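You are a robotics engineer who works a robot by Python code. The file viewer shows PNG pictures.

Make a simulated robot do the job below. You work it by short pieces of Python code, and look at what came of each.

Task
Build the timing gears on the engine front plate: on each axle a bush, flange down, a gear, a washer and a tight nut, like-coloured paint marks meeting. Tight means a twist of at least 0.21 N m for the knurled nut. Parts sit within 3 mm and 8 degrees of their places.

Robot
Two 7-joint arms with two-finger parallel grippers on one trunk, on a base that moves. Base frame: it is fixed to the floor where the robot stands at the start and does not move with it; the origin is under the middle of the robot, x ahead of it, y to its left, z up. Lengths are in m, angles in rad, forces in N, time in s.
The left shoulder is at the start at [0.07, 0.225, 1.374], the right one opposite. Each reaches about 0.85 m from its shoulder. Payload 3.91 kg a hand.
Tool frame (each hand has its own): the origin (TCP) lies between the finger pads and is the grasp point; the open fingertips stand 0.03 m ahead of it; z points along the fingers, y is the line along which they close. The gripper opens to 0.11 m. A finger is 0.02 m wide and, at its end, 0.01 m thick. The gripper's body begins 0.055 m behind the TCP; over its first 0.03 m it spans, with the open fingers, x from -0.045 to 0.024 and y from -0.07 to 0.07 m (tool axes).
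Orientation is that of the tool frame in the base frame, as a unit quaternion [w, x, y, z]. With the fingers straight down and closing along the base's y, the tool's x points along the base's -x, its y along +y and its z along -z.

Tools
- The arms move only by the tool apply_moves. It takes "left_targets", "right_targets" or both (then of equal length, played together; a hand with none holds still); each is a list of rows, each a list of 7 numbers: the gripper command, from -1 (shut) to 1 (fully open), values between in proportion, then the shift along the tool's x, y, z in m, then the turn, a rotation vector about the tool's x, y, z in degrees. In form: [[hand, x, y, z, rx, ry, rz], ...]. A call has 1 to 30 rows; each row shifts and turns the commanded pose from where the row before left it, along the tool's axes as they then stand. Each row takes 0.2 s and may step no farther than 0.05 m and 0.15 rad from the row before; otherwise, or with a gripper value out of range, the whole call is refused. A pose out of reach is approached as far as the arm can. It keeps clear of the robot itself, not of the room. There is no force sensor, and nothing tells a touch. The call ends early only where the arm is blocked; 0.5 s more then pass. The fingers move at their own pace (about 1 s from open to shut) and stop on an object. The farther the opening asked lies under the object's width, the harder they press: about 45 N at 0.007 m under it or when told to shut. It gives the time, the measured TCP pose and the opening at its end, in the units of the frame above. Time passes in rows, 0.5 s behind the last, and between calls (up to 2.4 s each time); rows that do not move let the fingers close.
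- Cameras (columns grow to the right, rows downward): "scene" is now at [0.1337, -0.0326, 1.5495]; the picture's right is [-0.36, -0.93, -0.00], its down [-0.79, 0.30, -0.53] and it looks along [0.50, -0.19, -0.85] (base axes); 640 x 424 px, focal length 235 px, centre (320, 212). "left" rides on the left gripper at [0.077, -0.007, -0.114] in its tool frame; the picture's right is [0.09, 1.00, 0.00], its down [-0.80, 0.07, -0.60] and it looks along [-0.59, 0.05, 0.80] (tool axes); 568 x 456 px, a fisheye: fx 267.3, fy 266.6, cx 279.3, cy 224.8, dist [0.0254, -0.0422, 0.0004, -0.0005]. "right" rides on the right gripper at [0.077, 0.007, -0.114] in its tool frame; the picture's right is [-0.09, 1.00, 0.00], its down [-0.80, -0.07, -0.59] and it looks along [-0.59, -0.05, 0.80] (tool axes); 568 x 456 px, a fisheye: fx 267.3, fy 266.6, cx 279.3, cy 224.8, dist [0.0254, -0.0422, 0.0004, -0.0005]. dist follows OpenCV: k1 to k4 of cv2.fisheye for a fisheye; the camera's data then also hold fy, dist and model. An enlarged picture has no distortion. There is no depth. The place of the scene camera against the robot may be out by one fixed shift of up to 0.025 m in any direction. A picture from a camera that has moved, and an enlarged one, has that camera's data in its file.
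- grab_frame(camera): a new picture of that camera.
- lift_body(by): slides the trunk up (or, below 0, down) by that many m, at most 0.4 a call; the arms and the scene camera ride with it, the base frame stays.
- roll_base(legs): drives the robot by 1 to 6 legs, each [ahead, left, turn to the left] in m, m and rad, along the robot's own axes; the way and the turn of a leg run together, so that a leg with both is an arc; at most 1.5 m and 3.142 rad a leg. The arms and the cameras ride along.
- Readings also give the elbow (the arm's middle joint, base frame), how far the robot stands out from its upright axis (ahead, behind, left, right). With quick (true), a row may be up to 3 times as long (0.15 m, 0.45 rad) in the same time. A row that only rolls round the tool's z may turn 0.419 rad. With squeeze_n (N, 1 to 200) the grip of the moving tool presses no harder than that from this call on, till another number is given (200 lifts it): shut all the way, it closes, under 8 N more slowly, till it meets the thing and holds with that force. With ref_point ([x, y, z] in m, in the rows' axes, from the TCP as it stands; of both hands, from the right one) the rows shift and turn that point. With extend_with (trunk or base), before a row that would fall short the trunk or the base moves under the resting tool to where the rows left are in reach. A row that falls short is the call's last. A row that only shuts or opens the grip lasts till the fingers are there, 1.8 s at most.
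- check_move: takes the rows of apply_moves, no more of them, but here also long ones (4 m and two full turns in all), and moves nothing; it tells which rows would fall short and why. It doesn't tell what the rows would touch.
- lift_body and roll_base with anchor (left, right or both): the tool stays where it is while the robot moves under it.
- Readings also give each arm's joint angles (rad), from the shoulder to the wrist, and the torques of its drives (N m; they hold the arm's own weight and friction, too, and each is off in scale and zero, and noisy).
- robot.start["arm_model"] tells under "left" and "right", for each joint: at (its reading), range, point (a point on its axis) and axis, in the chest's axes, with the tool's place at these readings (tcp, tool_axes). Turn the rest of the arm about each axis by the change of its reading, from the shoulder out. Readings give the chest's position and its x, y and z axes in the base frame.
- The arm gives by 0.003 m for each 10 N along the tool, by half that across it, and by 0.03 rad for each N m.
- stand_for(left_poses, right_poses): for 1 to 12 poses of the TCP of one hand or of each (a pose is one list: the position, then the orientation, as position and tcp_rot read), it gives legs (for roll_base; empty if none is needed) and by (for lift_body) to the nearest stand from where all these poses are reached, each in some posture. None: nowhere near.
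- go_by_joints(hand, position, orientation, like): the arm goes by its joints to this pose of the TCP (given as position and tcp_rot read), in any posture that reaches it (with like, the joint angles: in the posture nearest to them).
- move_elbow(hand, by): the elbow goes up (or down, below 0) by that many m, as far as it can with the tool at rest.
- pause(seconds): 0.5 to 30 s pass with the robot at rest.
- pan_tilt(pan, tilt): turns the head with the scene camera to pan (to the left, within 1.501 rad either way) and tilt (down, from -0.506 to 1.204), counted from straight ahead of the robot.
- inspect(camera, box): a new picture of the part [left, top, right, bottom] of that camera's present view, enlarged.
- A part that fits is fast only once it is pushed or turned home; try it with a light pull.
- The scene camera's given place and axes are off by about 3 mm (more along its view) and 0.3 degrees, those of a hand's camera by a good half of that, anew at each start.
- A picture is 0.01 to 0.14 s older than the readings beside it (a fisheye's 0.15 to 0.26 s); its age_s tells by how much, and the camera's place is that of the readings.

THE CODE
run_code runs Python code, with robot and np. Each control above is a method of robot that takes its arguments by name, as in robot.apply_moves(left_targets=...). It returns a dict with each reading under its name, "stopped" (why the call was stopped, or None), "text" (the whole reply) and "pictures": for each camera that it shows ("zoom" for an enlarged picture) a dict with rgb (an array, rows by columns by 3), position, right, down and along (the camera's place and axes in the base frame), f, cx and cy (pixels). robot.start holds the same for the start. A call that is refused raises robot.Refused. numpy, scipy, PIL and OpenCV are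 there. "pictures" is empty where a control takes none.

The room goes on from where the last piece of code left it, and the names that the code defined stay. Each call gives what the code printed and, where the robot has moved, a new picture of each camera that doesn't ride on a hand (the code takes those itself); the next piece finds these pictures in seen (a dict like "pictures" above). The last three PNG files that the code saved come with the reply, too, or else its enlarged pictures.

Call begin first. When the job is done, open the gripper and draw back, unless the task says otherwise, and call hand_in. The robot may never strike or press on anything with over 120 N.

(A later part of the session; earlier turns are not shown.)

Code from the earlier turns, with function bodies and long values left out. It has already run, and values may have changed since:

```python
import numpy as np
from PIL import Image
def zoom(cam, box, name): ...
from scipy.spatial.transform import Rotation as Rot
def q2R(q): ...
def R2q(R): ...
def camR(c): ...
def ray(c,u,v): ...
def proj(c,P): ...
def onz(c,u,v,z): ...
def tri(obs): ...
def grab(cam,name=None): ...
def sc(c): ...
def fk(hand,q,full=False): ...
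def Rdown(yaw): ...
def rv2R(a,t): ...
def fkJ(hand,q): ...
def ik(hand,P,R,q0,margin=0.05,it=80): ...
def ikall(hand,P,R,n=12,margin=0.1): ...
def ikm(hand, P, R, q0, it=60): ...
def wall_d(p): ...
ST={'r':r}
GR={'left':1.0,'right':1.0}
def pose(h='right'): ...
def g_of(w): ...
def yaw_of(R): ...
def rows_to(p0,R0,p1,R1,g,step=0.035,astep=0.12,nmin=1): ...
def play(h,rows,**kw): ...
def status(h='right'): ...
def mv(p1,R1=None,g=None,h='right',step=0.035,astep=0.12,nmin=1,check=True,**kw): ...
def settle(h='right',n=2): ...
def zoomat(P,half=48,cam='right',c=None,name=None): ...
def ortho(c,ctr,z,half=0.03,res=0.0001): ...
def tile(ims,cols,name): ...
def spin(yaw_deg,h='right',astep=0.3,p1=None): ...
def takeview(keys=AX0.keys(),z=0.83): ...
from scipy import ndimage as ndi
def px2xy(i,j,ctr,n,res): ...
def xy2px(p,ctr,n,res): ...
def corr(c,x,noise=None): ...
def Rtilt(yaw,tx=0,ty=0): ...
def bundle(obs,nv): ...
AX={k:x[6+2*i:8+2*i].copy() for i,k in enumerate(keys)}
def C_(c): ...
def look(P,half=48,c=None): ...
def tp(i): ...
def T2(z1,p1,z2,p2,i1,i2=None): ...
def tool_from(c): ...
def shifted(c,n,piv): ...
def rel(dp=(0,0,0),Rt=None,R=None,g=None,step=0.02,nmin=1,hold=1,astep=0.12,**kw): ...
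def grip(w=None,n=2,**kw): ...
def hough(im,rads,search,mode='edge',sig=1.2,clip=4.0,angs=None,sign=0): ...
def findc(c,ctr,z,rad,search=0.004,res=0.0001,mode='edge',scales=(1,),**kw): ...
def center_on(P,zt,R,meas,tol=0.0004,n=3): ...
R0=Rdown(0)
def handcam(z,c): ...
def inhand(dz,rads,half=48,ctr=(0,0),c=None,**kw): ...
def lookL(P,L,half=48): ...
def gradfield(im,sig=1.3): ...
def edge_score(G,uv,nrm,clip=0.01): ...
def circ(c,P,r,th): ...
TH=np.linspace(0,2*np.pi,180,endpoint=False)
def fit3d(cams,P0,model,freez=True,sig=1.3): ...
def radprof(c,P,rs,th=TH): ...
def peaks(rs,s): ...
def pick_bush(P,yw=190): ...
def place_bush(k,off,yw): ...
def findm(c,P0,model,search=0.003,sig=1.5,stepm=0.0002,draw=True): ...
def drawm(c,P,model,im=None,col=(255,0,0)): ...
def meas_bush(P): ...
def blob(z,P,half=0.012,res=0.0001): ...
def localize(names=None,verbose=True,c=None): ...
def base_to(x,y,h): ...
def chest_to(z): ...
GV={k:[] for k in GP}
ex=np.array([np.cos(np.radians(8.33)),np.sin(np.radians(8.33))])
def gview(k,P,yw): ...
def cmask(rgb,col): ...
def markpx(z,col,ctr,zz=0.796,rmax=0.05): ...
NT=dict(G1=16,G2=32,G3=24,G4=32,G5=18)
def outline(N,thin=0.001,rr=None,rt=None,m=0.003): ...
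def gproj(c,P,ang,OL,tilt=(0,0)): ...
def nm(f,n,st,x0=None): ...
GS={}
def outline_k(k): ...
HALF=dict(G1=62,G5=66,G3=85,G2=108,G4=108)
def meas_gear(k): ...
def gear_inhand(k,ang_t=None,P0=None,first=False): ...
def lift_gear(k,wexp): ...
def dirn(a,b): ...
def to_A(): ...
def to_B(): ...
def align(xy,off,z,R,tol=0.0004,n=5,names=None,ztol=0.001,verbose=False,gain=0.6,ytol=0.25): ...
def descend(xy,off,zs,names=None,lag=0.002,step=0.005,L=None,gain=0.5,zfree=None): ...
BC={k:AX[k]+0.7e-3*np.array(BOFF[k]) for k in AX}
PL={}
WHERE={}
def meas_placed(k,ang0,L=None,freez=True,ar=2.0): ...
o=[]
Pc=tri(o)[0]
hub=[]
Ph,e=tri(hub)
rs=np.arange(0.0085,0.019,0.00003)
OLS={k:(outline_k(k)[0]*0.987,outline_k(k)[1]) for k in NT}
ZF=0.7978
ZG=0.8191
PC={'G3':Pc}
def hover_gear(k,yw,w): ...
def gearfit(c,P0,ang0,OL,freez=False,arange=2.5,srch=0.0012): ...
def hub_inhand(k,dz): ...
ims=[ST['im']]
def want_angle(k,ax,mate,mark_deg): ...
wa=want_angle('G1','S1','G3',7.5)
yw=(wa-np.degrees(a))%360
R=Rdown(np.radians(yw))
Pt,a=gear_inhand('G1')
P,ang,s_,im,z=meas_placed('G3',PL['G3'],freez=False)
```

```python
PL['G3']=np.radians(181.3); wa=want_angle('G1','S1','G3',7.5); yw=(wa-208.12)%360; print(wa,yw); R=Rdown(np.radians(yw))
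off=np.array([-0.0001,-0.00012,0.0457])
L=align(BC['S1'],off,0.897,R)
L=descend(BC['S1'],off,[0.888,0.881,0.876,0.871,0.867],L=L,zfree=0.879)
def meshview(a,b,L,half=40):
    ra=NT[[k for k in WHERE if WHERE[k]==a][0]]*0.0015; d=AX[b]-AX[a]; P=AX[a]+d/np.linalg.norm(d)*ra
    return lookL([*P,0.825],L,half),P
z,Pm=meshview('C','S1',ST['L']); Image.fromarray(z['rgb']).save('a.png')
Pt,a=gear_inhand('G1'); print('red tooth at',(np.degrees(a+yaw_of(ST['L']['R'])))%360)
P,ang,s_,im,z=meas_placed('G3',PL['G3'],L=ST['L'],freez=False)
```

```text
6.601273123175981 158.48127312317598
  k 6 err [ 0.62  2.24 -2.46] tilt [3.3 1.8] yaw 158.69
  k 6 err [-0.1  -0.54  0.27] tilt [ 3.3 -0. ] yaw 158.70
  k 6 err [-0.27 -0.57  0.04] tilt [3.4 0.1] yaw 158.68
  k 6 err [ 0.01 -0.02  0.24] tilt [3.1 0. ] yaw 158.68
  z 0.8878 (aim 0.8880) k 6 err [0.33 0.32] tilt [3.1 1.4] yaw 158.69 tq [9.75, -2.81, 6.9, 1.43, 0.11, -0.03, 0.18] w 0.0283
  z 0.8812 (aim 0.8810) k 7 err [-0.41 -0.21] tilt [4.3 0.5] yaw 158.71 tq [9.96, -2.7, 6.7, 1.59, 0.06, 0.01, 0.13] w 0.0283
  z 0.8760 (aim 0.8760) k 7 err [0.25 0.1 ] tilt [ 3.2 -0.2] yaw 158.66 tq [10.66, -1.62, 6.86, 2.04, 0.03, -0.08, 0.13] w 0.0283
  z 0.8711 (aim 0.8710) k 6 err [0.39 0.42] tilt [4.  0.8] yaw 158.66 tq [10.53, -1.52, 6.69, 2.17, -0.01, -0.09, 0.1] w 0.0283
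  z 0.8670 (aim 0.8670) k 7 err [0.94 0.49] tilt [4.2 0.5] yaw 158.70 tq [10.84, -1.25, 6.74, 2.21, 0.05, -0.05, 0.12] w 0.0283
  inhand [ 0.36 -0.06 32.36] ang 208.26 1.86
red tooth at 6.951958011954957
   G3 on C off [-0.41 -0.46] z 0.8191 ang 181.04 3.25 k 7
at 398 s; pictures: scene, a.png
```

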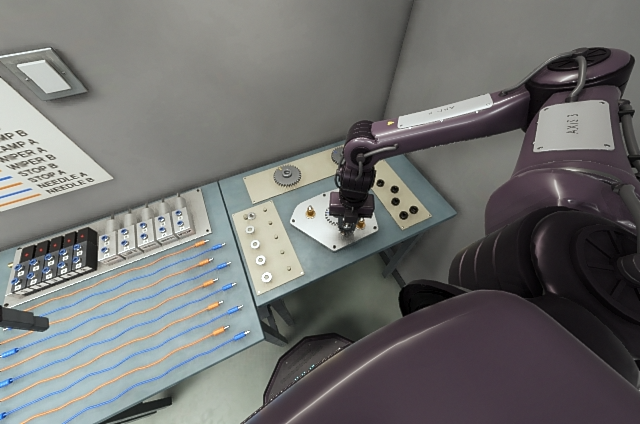

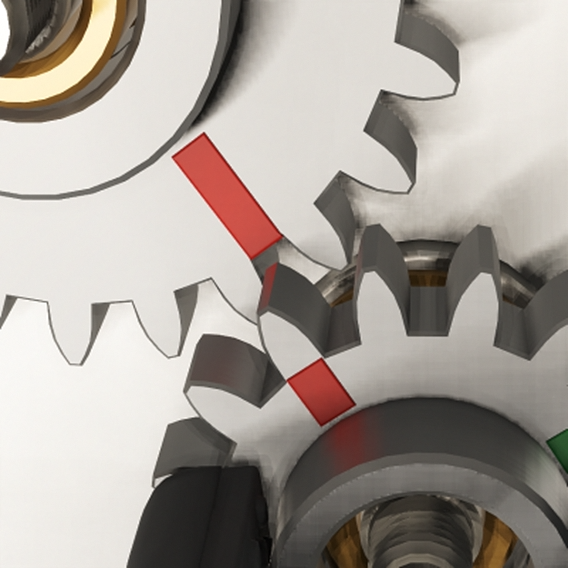

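```python
L=descend(BC['S1'],off,[0.8635],L=ST['L'],gain=0.5)
if L: L=descend(BC['S1'],off,[0.860,0.855,0.8515],L=L,zfree=0.879)
z,Pm=meshview('C','S1',ST['L']); Image.fromarray(z['rgb']).save('a.png')
Pt,a=gear_inhand('G1')
```

```text
z 0.8640 (aim 0.8635) k 6 err [-0.18 -0.21] tilt [3.  0.1] yaw 158.65 tq [10.25, -1.21, 6.8, 2.16, 0.14, -0.12, 0.12] w 0.0283
  z 0.8593 (aim 0.8600) k 6 err [0.13 0.24] tilt [ 0.6 -0.1] yaw 158.69 tq [10.7, -2.11, 7.54, 1.22, 0.3, -0.27, 0.09] w 0.0283
  z 0.8558 (aim 0.8550) k 6 err [-0.22 -0.14] tilt [ 1.3 -1.1] yaw 158.71 tq [12.06, -1.0, 7.73, 1.3, 0.41, -0.52, 0.16] w 0.0283
  z 0.8520 (aim 0.8515) k 6 err [-0.24 -0.27] tilt [-0.3  0.6] yaw 158.68 tq [11.4, -1.92, 7.67, 0.93, 0.86, -0.65, 0.13] w 0.0283
  inhand [ 0.56 -0.05 31.91] ang 208.24 1.78
at 402 s; pictures: scene, a.png
```

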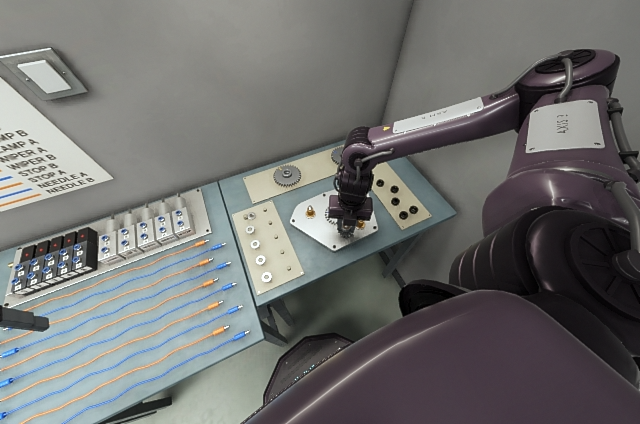

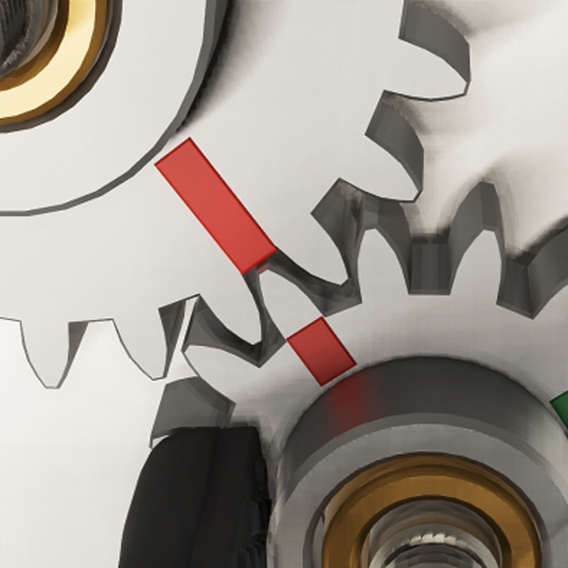

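```python
grip(0.039,2); rel([0,0,0.05],step=0.012,hold=2)
WHERE['G1']='S1'; PL['G1']=np.radians(7.0)
def survey(ks,poses):
    acc={k:[] for k in ks}; ims=[]
    for xy,yw_ in poses:
        spin(yw_); assert mv([*xy,0.915],Rdown(np.radians(yw_))); settle(); L=localize(verbose=False)
        for k in ks:
            P,ang,s_,im,z=meas_placed(k,PL[k],L=L,freez=False,ar=3); ims.append(im)
            if s_>2.2: acc[k].append((P,ang,z))
    for k in ks:
        if acc[k]:
            PC[k]=np.mean([a[0] for a in acc[k]],0); PL[k]=np.mean([a[1] for a in acc[k]])
            t=tri([(a[2],*proj(a[2],a[0])[0]) for a in acc[k]])[0] if len(acc[k])>1 else None
            print(k,'ang %.2f'%np.degrees(PL[k]),'off',((PC[k][:2]-AX[WHERE[k]])*1000).round(2),'tri',t)
    return ims
ims=survey(['G3','G1'],[((0.50,-0.28),170),((0.55,-0.27),40)])
tile(ims,2,'a.png')
to_B(); hover_gear('G2',20,0.056)
Image.fromarray(ST['im']).save('b.png')
```

```text
G3 on C off [ 0.4  -0.36] z 0.8191 ang 181.74 3.28 k 7
   G1 on S1 off [1.22 0.14] z 0.8191 ang 6.76 2.89 k 7
   G3 on C off [ 0.44 -0.39] z 0.8191 ang 181.31 3.06 k 7
   G1 on S1 off [1.03 0.25] z 0.8191 ang 6.66 3.29 k 7
G3 ang 181.52 off [ 0.42 -0.37] tri [ 0.5441 -0.2798  0.8192]
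G1 ang 6.71 off [1.12 0.2 ] tri [ 0.4855 -0.2878  0.8187]
base [0.0823, -0.1835, 0.55] None
  gear [ 0.7642 -0.1668  0.7978] 27.75 0.33
  off [ -3.34  -0.17 -11.46]
  gear [ 0.7647 -0.1681  0.7978] 27.72 0.31
  off [ 0.01 -0.06 -9.63]
  gear [ 0.7617 -0.1666  0.7978] 27.92 0.3
  off [-2.26  0.24 -9.53]
  gear [ 0.7664 -0.1688  0.7978] 28.69 0.32
  off [  1.65  -0.97 -10.09]
STOPPED: stopped in row 2 (right hand): the arm was blocked; the commanded pose is now the measured one
right p [ 0.7731 -0.164   0.8402] yaw 19.9 tilt [-0.0131  0.0282] w 0.0582 q [ 1.58  0.62 -2.07  0.96 -1.14  0.31  2.17] el [ 0.559 -0.343  1.208] tq [13.2, -1.81, 3.04, 0.34, -0.62, 0.27, 0.04] chest [ 0.086 -0.18   1.214]
at 424 s; pictures: scene, a.png, b.png
```

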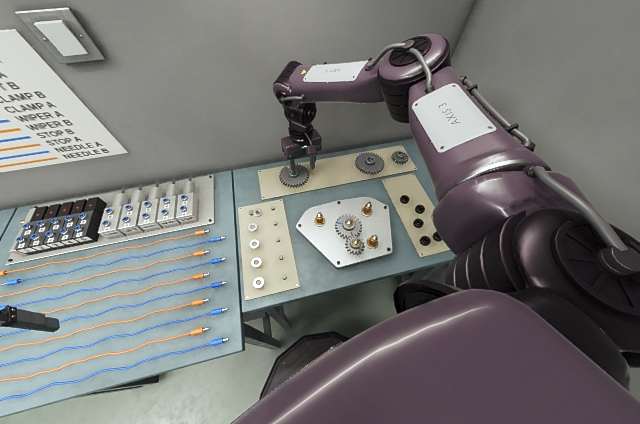

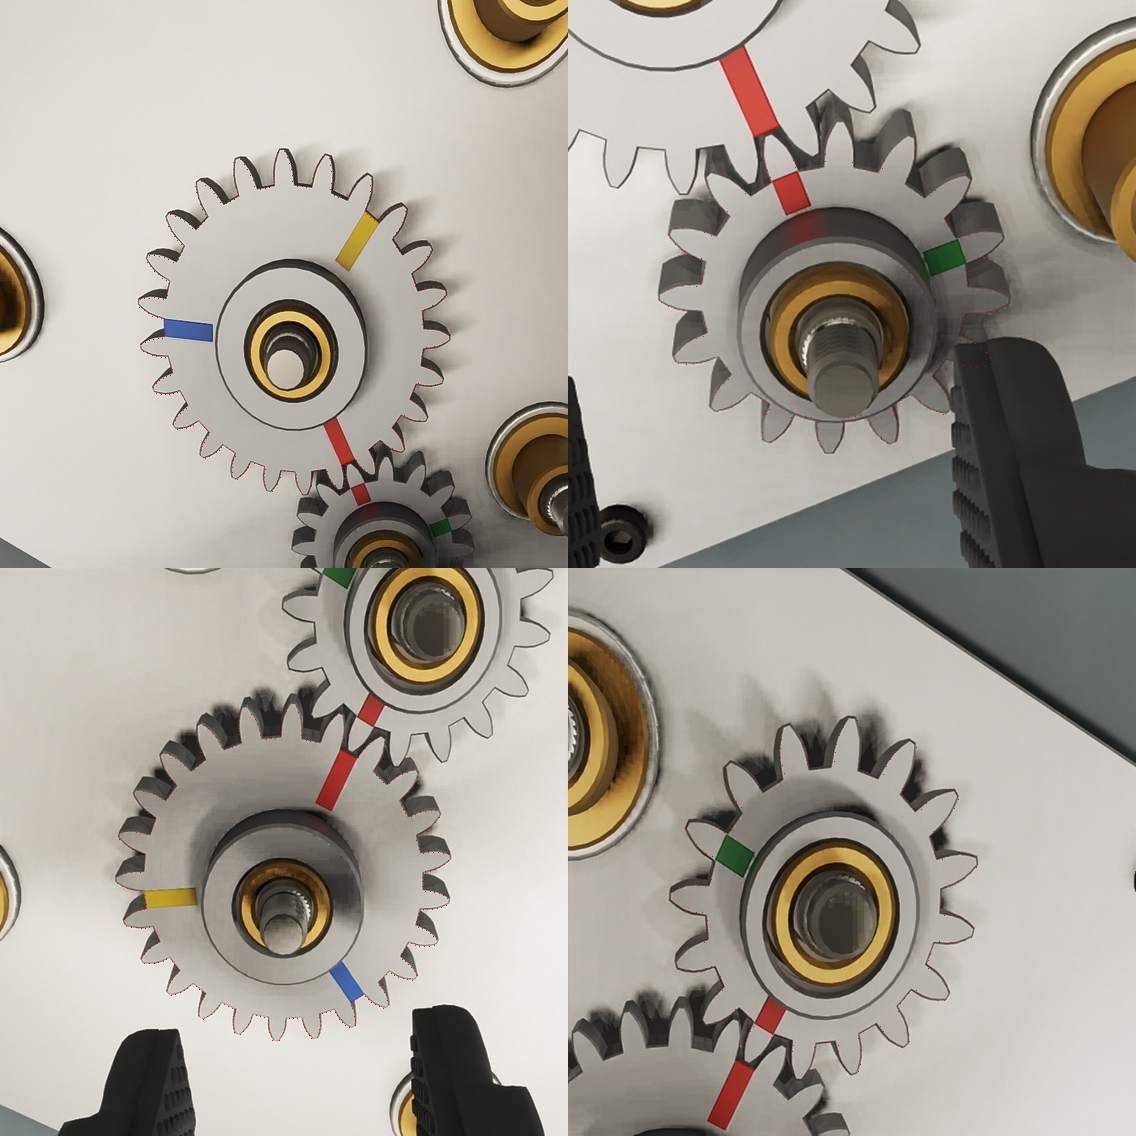

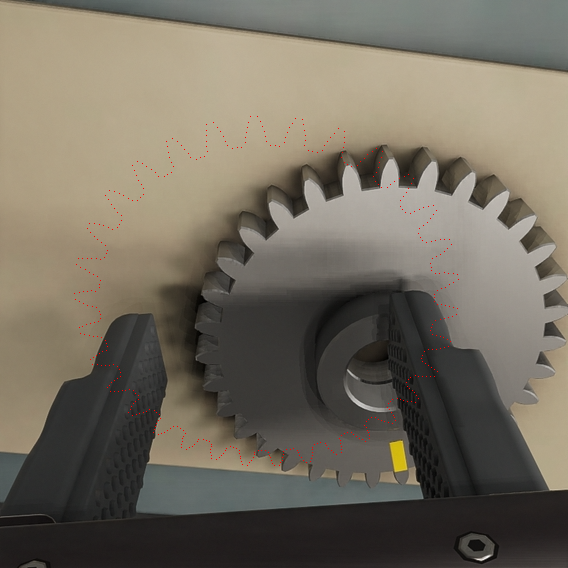

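```python
p,R_=pose(); rel([0,0,0.05],Rdown(np.radians(20)),step=0.017,hold=2); status()
mv([0.76,-0.14,0.92],Rdown(np.radians(20))); settle()
c=grab('right','a.png')
z=look([0.755,-0.13,0.80],90,c=c)
Image.fromarray(ortho(z,(0.755,-0.14),ZF,0.08,0.0002)).save('b.png')
zs=zoom('scene',[230,130,440,300],'c.png')
```

```text
right p [ 0.7685 -0.1652  0.8853] yaw 19.9 tilt [ 0.0018 -0.022 ] w 0.0553 q [ 1.68  0.64 -2.06  1.03 -1.26  0.27  2.19] el [ 0.557 -0.348  1.234] tq [18.95, -0.98, 6.0, -1.38, 0.09, -0.09, 0.16] chest [ 0.084 -0.18   1.214]
at 427 s; pictures: scene, a.png, b.png, c.png
```

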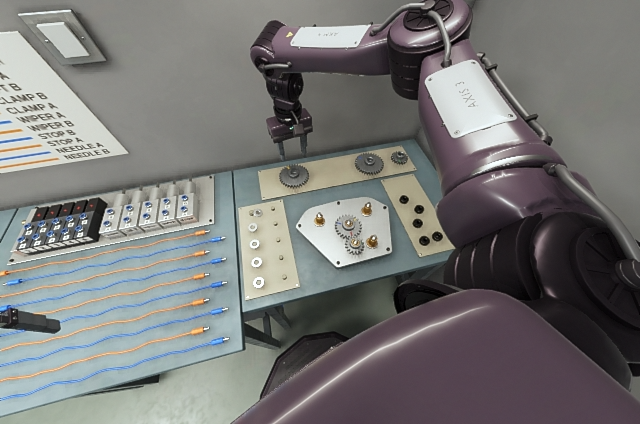

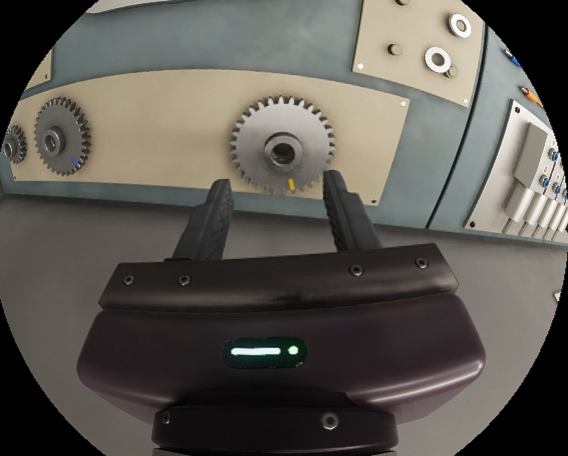

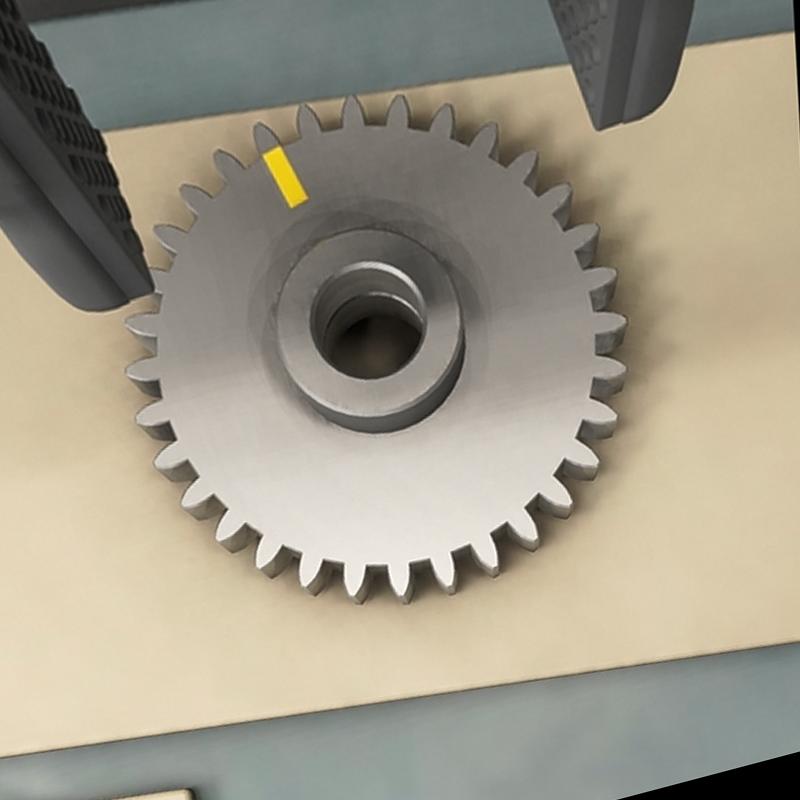

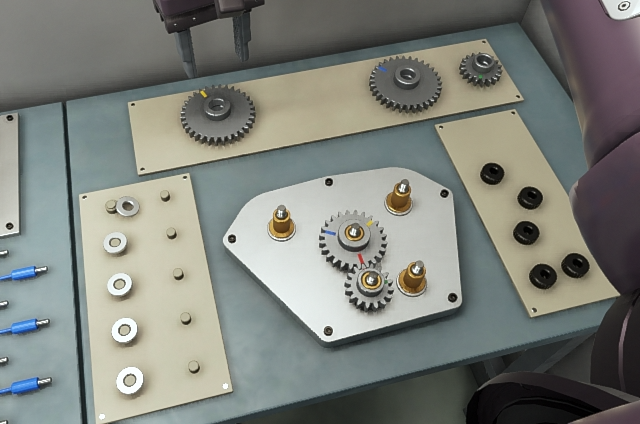

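```python
class Halt(Exception): pass
def center_on(P,zt,R,meas,tol=0.0004,n=3,gain=0.7):
    for i in range(n):
        c=grab('right'); p,Rn=tool_from(c); Q=meas(c)
        d=np.r_[Q[:2]-p[:2],zt-p[2]]
        print('  off',(d*1000).round(2))
        if i>0 and d[2]<-0.003: raise Halt('height lags')
        if np.linalg.norm(d[:2])<tol and abs(d[2])<0.001: break
        if np.linalg.norm(d)<0.003: d*=gain
        big=np.linalg.norm(Rot.from_matrix(R@Rn.T).as_rotvec())>0.007
        if not rel(d,R if big else None,Rn,step=0.012,hold=2): raise Halt('stopped')
    return Q
def meas_gear(k):
    def m(c):
        z=look(GS[k][0],HALF[k]-10,c=c); P,ang,s_,im=gearfit(z,GS[k][0],GS[k][1],OLS[k],arange=0.6,srch=0.003); ST['im']=im
        print('  gear',P,np.degrees(ang).round(2),round(s_,2))
        if s_<1.5: raise Halt('gear not where expected')
        return P
    return m
def hover_gear(k,yw,w):
    R=Rdown(np.radians(yw)); P=GS[k][0]; GR['right']=g_of(w)
    assert mv([*(P[:2]-0.07*ex),0.92]); spin(yw); assert mv([*P[:2],0.885],R); settle()
    Q=center_on(P,0.85,R,meas_gear(k),tol=0.001,n=1)
    Q=center_on(P,0.836,R,meas_gear(k),tol=0.001,n=1)
    Q=center_on(P,0.8305,R,meas_gear(k),tol=0.0006,n=3); status()
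P,ang,s_,im=gearfit(z,[*px2xy(347,376,(0.755,-0.14),800,0.0002),ZF],GS['G2'][1],OLS['G2'],arange=1.5,srch=0.002); print(P,np.degrees(ang),s_)
GS['G2']=(P,ang)
hover_gear('G2',20,0.056)
Image.fromarray(ST['im']).save('b.png')
```

```text
[ 0.7657 -0.1352  0.7978] 28.417413776202537 2.8233286813968212
  gear [ 0.7661 -0.1337  0.7978] 28.37 2.65
  off [  1.11   1.19 -33.88]
  gear [ 0.7669 -0.1341  0.7978] 28.27 2.37
  off [ -0.1    0.04 -14.52]
  gear [ 0.7652 -0.1343  0.7978] 28.23 2.22
  off [-0.93 -0.08 -4.7 ]
  gear [ 0.7665 -0.1342  0.7978] 28.14 2.29
  off [ 1.13 -0.44  0.21]
  gear [ 0.7669 -0.1337  0.7978] 28.12 2.26
  off [ 0.02  0.11 -1.41]
right p [ 0.767  -0.1343  0.8311] yaw 19.9 tilt [-0.0036 -0.0027] w 0.0553 q [ 1.59  0.52 -2.13  0.92 -1.13  0.34  2.24] el [ 0.56  -0.309  1.201] tq [20.16, -0.82, 4.9, -1.99, 0.05, -0.05, 0.13] chest [ 0.084 -0.181  1.206]
at 434 s; pictures: scene, b.png
```

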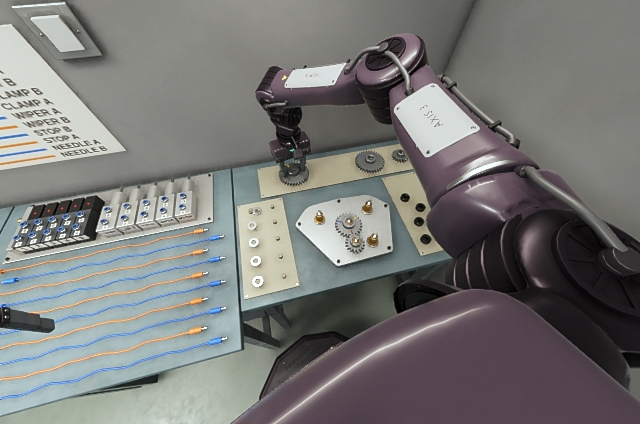

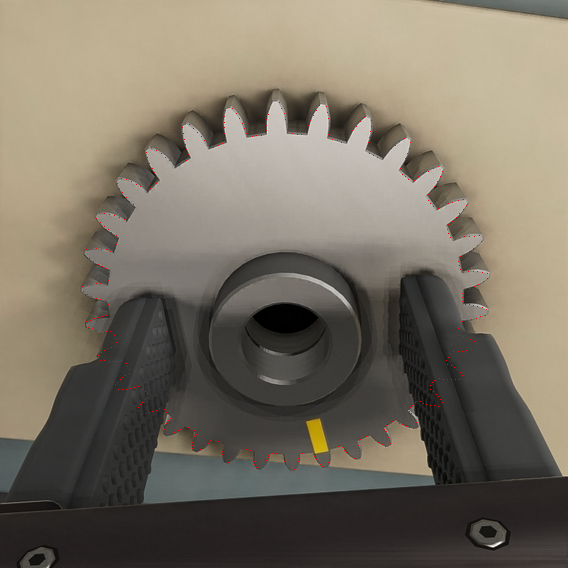

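```python
Pt,a=lift_gear('G2',0.036); hub_inhand('G2',Pt[2]); ims=[ST['im']]
to_A()
spin(110,astep=0.2); mv([0.56,-0.21,0.93],Rdown(np.radians(110))); settle()
L=localize(); P,ang,s_,im,z=meas_placed('G3',PL['G3'],L=L,freez=False); ims.append(im); assert s_>2.2
print('mark check',np.degrees(np.arctan2(*(onz(z,*markpx(z,'y',P,ZG,0.035)[:2],ZG)-P)[1::-1])))
PL['G3']=(PL['G3']+ang)/2; PC['G3']=(PC['G3']+P)/2
wa=want_angle('G2','LR','G3',127.5); yw=(wa-np.degrees(a))%360; print('want',wa,'yaw',yw)
spin(yw,astep=0.2); R=Rdown(np.radians(yw)); mv([*AX['LR'],0.93],R); mv([*AX['LR'],0.90],R,step=0.015); settle()
Pt,a=gear_inhand('G2'); hub_inhand('G2',Pt[2]); ims.append(ST['im']); L=localize()
status(); tile(ims,3,'a.png'); grab('right','b.png')
```

```text
width 0.0349
right p [ 0.7667 -0.1332  0.893 ] yaw 19.9 tilt [ 0.001  -0.0059] w 0.0349 q [ 1.72  0.56 -2.11  1.01 -1.24  0.34  2.25] el [ 0.556 -0.325  1.238] tq [23.15, -1.92, 6.84, -3.02, -0.1, 0.07, 0.09] chest [ 0.085 -0.18   1.209]
  inhand [-0.    0.08 33.17] ang 8.52 1.99
  hub [-1.08 -0.18 21.07] 2.07
base [0.0306, -0.1006, 0.355] None
  loc [('S2t', 0.9), ('S1t', 0.5), ('Ct', 0.9), ('k0', 1.0), ('k1', 1.3), ('k3', 0.4)] d [-0.26 -0.33 -0.47  1.08  0.03 -0.96]
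   G3 on C off [ 0.31 -0.53] z 0.8191 ang 181.30 2.84 k 6
mark check -50.59609690995691
want 128.24238635329868 yaw 119.71933348473459
  inhand [-0.15 -0.22 33.2 ] ang 8.33 2.44
  hub [-0.68 -0.18 21.1 ] 2.75
  loc [('S2t', 0.8), ('k0', 0.6), ('k2', 1.0)] d [-0.08  0.3   0.02 -0.79 -0.97  1.51]
right p [ 0.5956 -0.3451  0.9011] yaw 120.0 tilt [ 0.0005 -0.0072] w 0.0349 q [ 1.81  1.21 -2.2   1.63 -1.15  0.05  0.24] el [ 0.381 -0.502  1.281] tq [14.65, -3.99, 9.06, -0.14, 0.03, -0.06, 0.11] chest [ 0.035 -0.098  1.266]
at 452 s; pictures: scene, a.png, b.png
```

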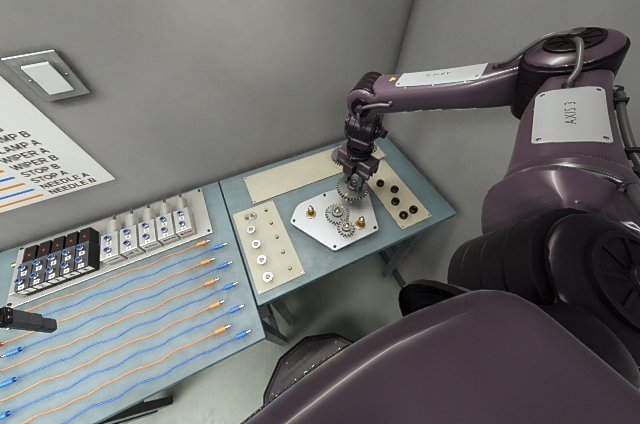

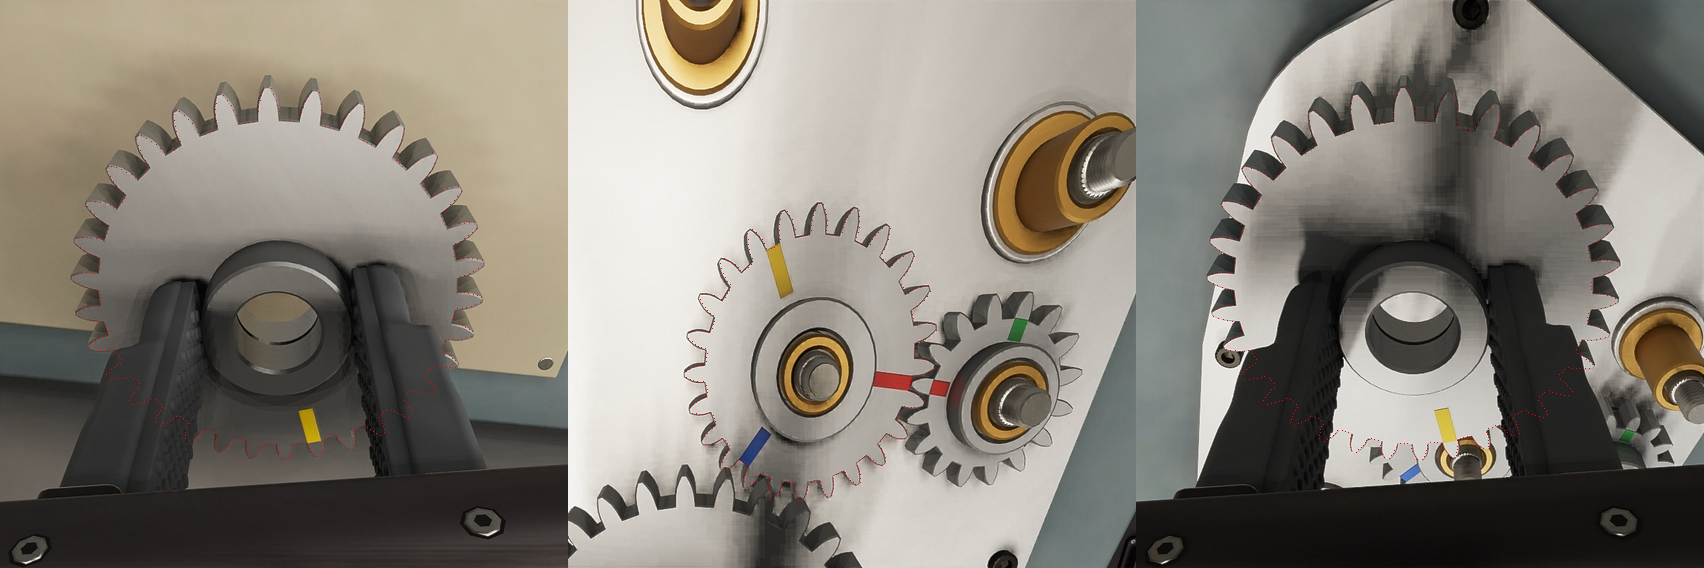

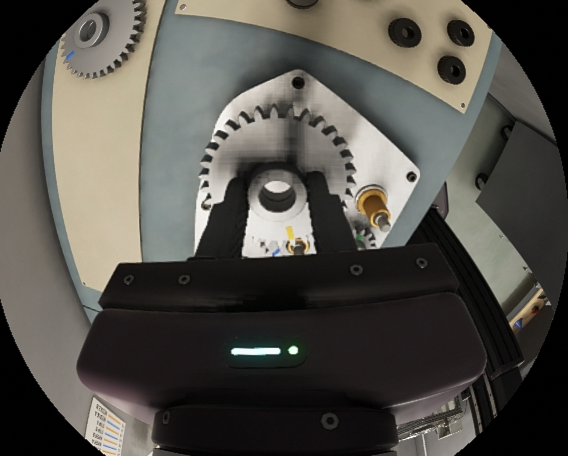

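```python
yw=(wa-8.38)%360; R=Rdown(np.radians(yw)); off=np.array([-0.0004,-0.0002,0.0462])
L=align(BC['LR'],off,0.897,R,ytol=0.15)
L=descend(BC['LR'],off,[0.888,0.881,0.8765,0.872,0.8672],L=L,zfree=0.879)
z,Pm=meshview('C','LR',ST['L']); Image.fromarray(z['rgb']).save('a.png')
Pt,a=gear_inhand('G2'); print('mark at',(np.degrees(a+yaw_of(ST['L']['R'])))%360,'want',wa)
```

```text
k 3 err [ 1.09  0.07 -4.79] tilt [ 0.5 -6.7] yaw 119.74
  k 3 err [0.28 0.   0.3 ] tilt [0.9 3.8] yaw 119.79
  z 0.8876 (aim 0.8880) k 3 err [-0.57 -0.2 ] tilt [1.8 1.7] yaw 119.81 tq [14.77, -2.87, 8.93, -0.09, 0.11, -0.1, 0.15] w 0.0349
  z 0.8814 (aim 0.8810) k 4 err [ 0.24 -0.34] tilt [2.5 2.3] yaw 119.74 tq [15.54, -2.98, 8.85, -0.11, -0.01, -0.03, 0.13] w 0.0349
  z 0.8761 (aim 0.8765) k 3 err [-0.33  0.18] tilt [-0.3  2.6] yaw 119.80 tq [14.72, -2.9, 8.8, -0.1, 0.12, -0.12, 0.16] w 0.0349
  z 0.8729 (aim 0.8720) k 3 err [-0.43  0.14] tilt [1.8 3.8] yaw 119.86 tq [14.74, -2.4, 8.62, -0.11, 0.15, -0.1, 0.15] w 0.0349
  z 0.8673 (aim 0.8672) k 3 err [ 0.39 -0.18] tilt [2.4 3. ] yaw 119.78 tq [14.73, -3.12, 8.71, -0.47, 0.05, 0.05, 0.11] w 0.0349
  inhand [-0.2  -0.06 33.15] ang 8.45 2.46
mark at 128.22596524890344 want 128.24238635329868
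at 458 s; pictures: scene, a.png
```

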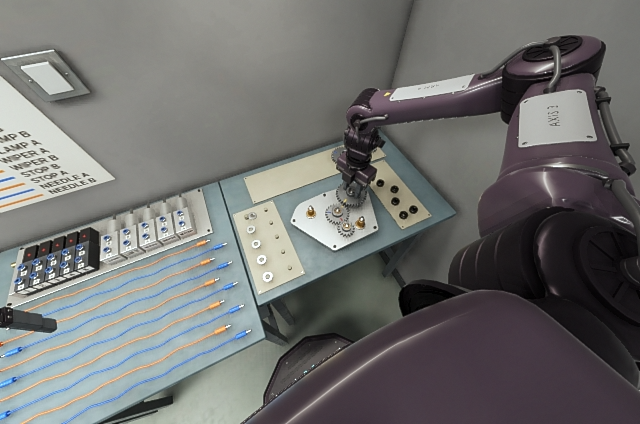

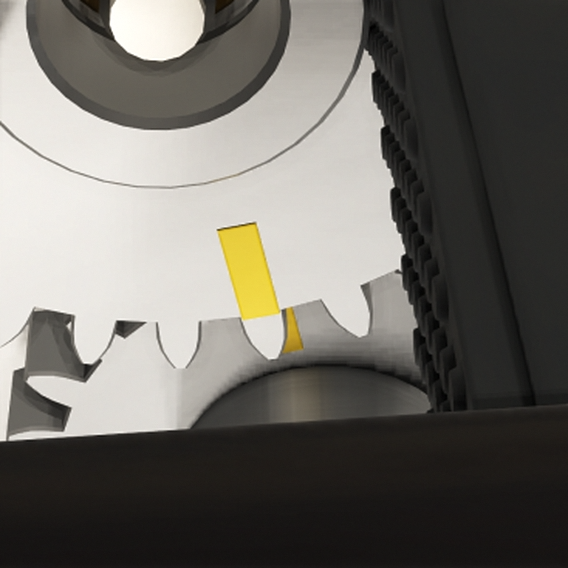

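```python
L=descend(BC['LR'],off,[0.8635,0.860,0.856,0.852],L=ST['L'],zfree=0.879,lag=0.0016)
z,Pm=meshview('C','LR',ST['L']); Image.fromarray(z['rgb']).save('a.png')
Pt,a=gear_inhand('G2')
```

```text
z 0.8633 (aim 0.8635) k 3 err [ 0.49 -0.37] tilt [1.5 2.1] yaw 119.86 tq [15.01, -2.74, 8.52, -0.25, 0.12, -0.01, 0.11] w 0.0349
  z 0.8592 (aim 0.8600) k 2 err [-0.25 -0.38] tilt [-1.5  1.4] yaw 119.91 tq [15.51, -0.56, 8.46, 0.36, -0.03, 0.02, 0.14] w 0.0349
  z 0.8560 (aim 0.8560) k 2 err [ 0.11 -0.06] tilt [-3.2  2.1] yaw 119.86 tq [15.62, -0.54, 8.62, 0.35, 0.0, -0.09, 0.15] w 0.0349
  z 0.8524 (aim 0.8520) k 2 err [ 0.47 -0.19] tilt [-2.8 -1.2] yaw 119.88 tq [15.63, -0.86, 8.47, 0.19, 0.02, -0.08, 0.12] w 0.0349
  inhand [-0.19 -0.06 33.08] ang 8.47 2.6
at 460 s; pictures: scene, a.png
```

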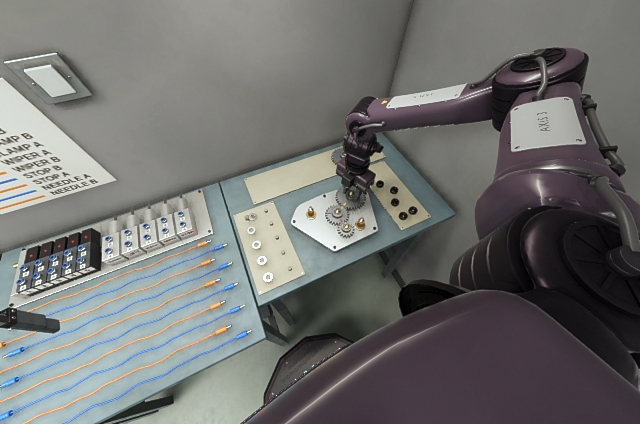

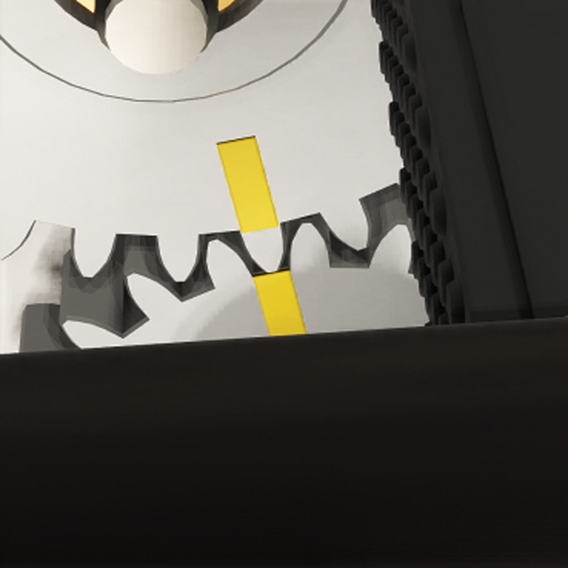

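```python
rel([0,0,-0.001],hold=1); grip(0.048,2); rel([0,0,0.05],step=0.012,hold=2)
WHERE['G2']='LR'; PL['G2']=np.radians(128.3)
ims=survey(['G3','G2','G1'],[((0.54,-0.28),150),((0.60,-0.29),30)])
tile(ims,3,'a.png')
to_B(); hover_gear('G4',20,0.056)
Image.fromarray(ST['im']).save('b.png')
```

```text
G3 on C off [ 0.15 -0.39] z 0.8191 ang 181.11 3.27 k 8
   G2 on LR off [0.32 0.38] z 0.8191 ang 128.78 2.84 k 8
   G1 on S1 off [1.19 0.05] z 0.8191 ang 7.05 2.18 k 8
   G3 on C off [ 0.02 -0.3 ] z 0.8191 ang 181.22 3.31 k 7
   G2 on LR off [0.16 0.32] z 0.8191 ang 128.35 2.77 k 7
   G1 on S1 off [1.11 0.14] z 0.8191 ang 6.94 3.28 k 7
G3 ang 181.17 off [ 0.08 -0.35] tri [ 0.5437 -0.2797  0.8187]
G2 ang 128.57 off [0.24 0.35] tri [ 0.5959 -0.3448  0.8187]
G1 ang 6.94 off [1.11 0.14] tri None
base [0.0757, -0.1767, 0.553] None
  gear [ 0.7971 -0.3989  0.7978] 48.4 2.71
  off [ -0.94  -1.55 -35.45]
  gear [ 0.7968 -0.3998  0.7978] 48.18 2.07
  off [ -1.02   0.35 -12.1 ]
  gear [ 0.7981 -0.3991  0.7978] 48.42 2.21
  off [ 1.43  0.87 -7.68]
  gear [ 0.799  -0.3993  0.7978] 48.14 2.28
  off [-0.79 -0.63  0.86]
  gear [ 0.7976 -0.3998  0.7978] 48.15 2.21
  off [-0.05 -0.44  1.05]
right p [ 0.7978 -0.3991  0.8303] yaw 19.8 tilt [-0.0052 -0.005 ] w 0.0561 q [ 1.55  1.03 -2.06  0.9  -1.15  0.29  1.72] el [ 0.527 -0.456  1.198] tq [14.93, -0.19, 5.07, -1.94, 0.03, -0.01, 0.13] chest [ 0.084 -0.177  1.214]
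at 483 s; pictures: scene, a.png, b.png
```

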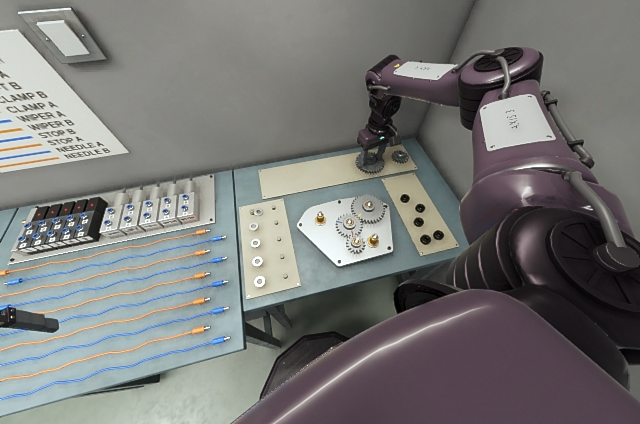

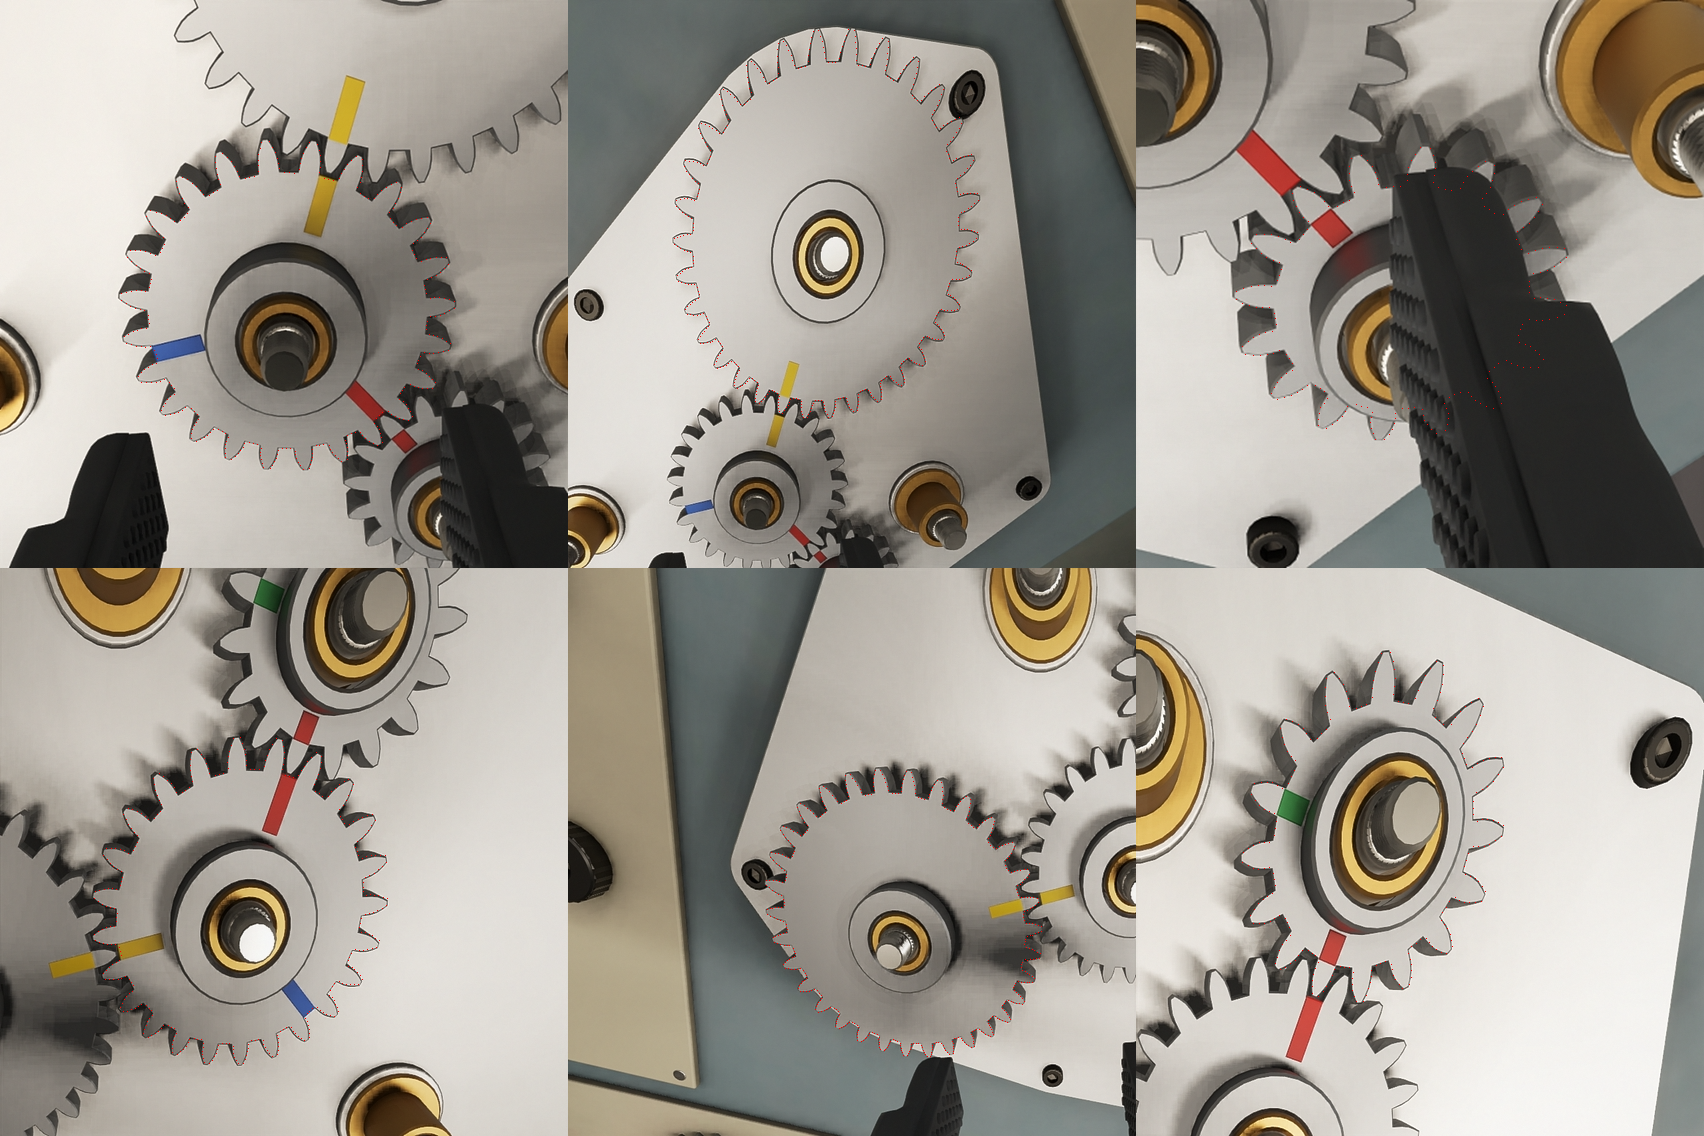

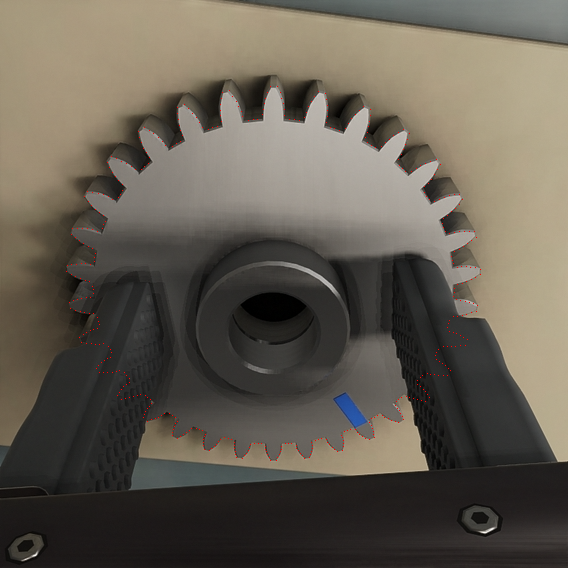

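```python
Pt,a=lift_gear('G4',0.036); hub_inhand('G4',Pt[2]); ims=[ST['im']]
to_A()
spin(200,astep=0.2); mv([0.475,-0.30,0.93],Rdown(np.radians(200))); settle()
L=localize(); P,ang,s_,im,z=meas_placed('G3',PL['G3'],L=L,freez=False); ims.append(im); assert s_>2.2
print('mark check',np.degrees(np.arctan2(*(onz(z,*markpx(z,'b',P,ZG,0.035)[:2],ZG)-P)[1::-1])))
PL['G3']=(PL['G3']+ang)/2; PC['G3']=(PC['G3']+P)/2
wa=want_angle('G4','LL','G3',247.5); yw=(wa-np.degrees(a))%360; print('want',wa,'yaw',yw)
spin(yw,astep=0.2); R=Rdown(np.radians(yw)); mv([*AX['LL'],0.93],R); mv([*AX['LL'],0.90],R,step=0.015); settle()
Pt,a=gear_inhand('G4'); hub_inhand('G4',Pt[2]); ims.append(ST['im']); L=localize()
status(); tile(ims,3,'a.png'); grab('right','b.png')
```

```text
width 0.0356
right p [ 0.7978 -0.399   0.8931] yaw 19.9 tilt [-0.0095 -0.0037] w 0.0356 q [ 1.7   1.09 -2.03  0.97 -1.32  0.24  1.68] el [ 0.52  -0.472  1.228] tq [16.86, -3.33, 7.31, -2.04, 0.07, 0.0, 0.14] chest [ 0.085 -0.178  1.214]
  inhand [-0.18 -0.05 32.63] ang 28.50 2.11
  hub [-1.   -0.19 20.53] 2.15
base [0.0369, -0.1062, 0.35] None
  loc [('Ct', 0.3), ('LRt', 0.4), ('LLt', 1.0), ('k4', 0.8)] d [ 0.34 -0.14 -0.06 -0.03  0.22  1.51]
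   G3 on C off [ 0.6  -0.16] z 0.8191 ang 180.64 3.15 k 4
mark check 69.1238632986496
want -111.13627867127218 yaw 220.3676262977785
  inhand [-0.29 -0.2  32.39] ang 28.35 2.41
  hub [-0.67 -0.29 20.29] 1.87
  loc [('k3', 0.9), ('k4', 0.6)] d [-0.21 -0.29 -0.23  1.1  -0.53  0.73]
right p [ 0.5736 -0.2007  0.9022] yaw -140.1 tilt [0.0038 0.0014] w 0.0356 q [ 1.71  0.89 -2.12  1.72 -1.12  0.02 -1.11] el [ 0.441 -0.428  1.293] tq [17.87, -1.83, 8.96, 0.27, 0.06, -0.05, 0.13] chest [ 0.04  -0.101  1.274]
at 504 s; pictures: scene, a.png, b.png
```

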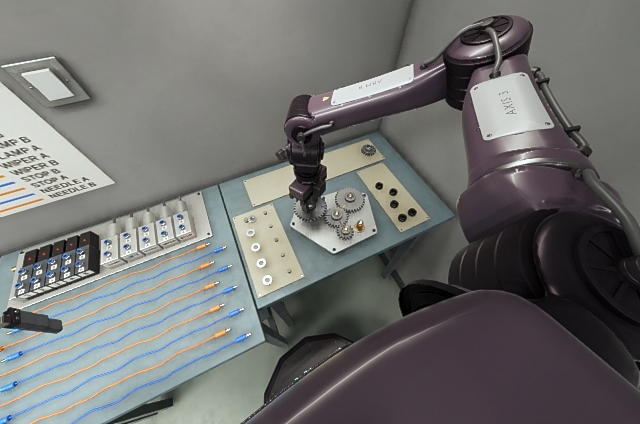

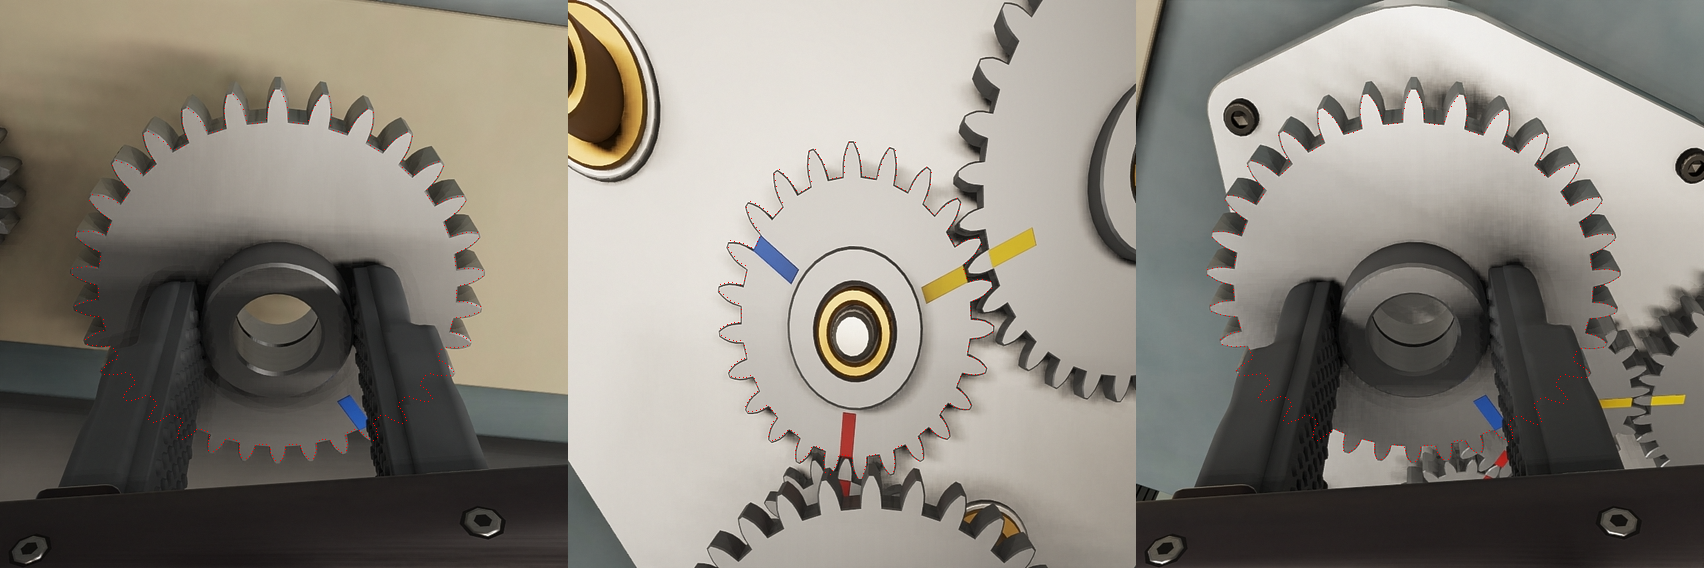

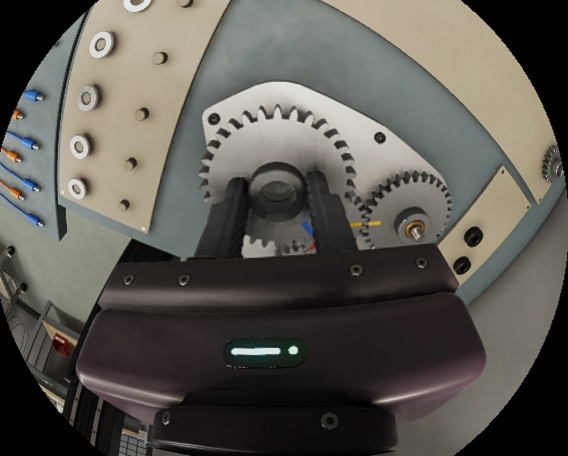

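```python
yw=(wa-28.4)%360; R=Rdown(np.radians(yw)); off=np.array([-0.0005,-0.0002,0.0455])
L=align(BC['LL'],off,0.896,R,ytol=0.15)
L=descend(BC['LL'],off,[0.887,0.8805,0.876,0.8715,0.8667],L=L,zfree=0.8785)
z,Pm=meshview('C','LL',ST['L']); Image.fromarray(z['rgb']).save('a.png')
Pt,a=gear_inhand('G4'); print('mark at',(np.degrees(a+yaw_of(ST['L']['R'])))%360,'want',wa%360)
```

```text
k 2 err [ 2.43  0.9  -5.78] tilt [2.2 0.7] yaw -140.03
  k 2 err [-0.04 -0.16 -0.13] tilt [-7.7  2.9] yaw -139.60
  k 2 err [ 0.62 -0.67 -0.6 ] tilt [-0.1  0.5] yaw -139.62
  k 2 err [ 0.8  -0.17  0.79] tilt [ 0.2 -0.7] yaw -139.59
  k 2 err [-0.28 -0.72  0.19] tilt [ 0.8 -0.8] yaw -139.50
  k 2 err [-0.13  0.19  0.25] tilt [-0.7  1.7] yaw -139.59
  z 0.8869 (aim 0.8870) k 2 err [ 0.1  -0.18] tilt [-0.6  0.1] yaw -139.53 tq [17.82, -0.91, 8.78, 0.47, 0.09, -0.05, 0.1] w 0.0356
  z 0.8807 (aim 0.8805) k 3 err [0.08 0.52] tilt [0.3 1.5] yaw -139.57 tq [18.32, -0.86, 8.89, 0.56, 0.03, 0.0, 0.14] w 0.0356
  z 0.8760 (aim 0.8760) k 3 err [0.08 0.68] tilt [-0.9 -0.1] yaw -139.53 tq [18.02, -0.72, 8.64, 0.47, 0.04, -0.06, 0.17] w 0.0356
  z 0.8717 (aim 0.8715) k 3 err [0.1  0.12] tilt [ 0.7 -0.2] yaw -139.51 tq [17.97, -0.57, 8.63, 0.61, 0.06, -0.07, 0.1] w 0.0356
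  z 0.8663 (aim 0.8667) k 3 err [0.31 0.77] tilt [-0.  -0.4] yaw -139.63 tq [18.38, -0.57, 8.57, 0.69, -0.06, -0.05, 0.17] w 0.0356
  inhand [-0.37 -0.22 32.55] ang 28.47 2.42
mark at 248.84515232799123 want 248.86372132872782
at 512 s; pictures: scene, a.png
```

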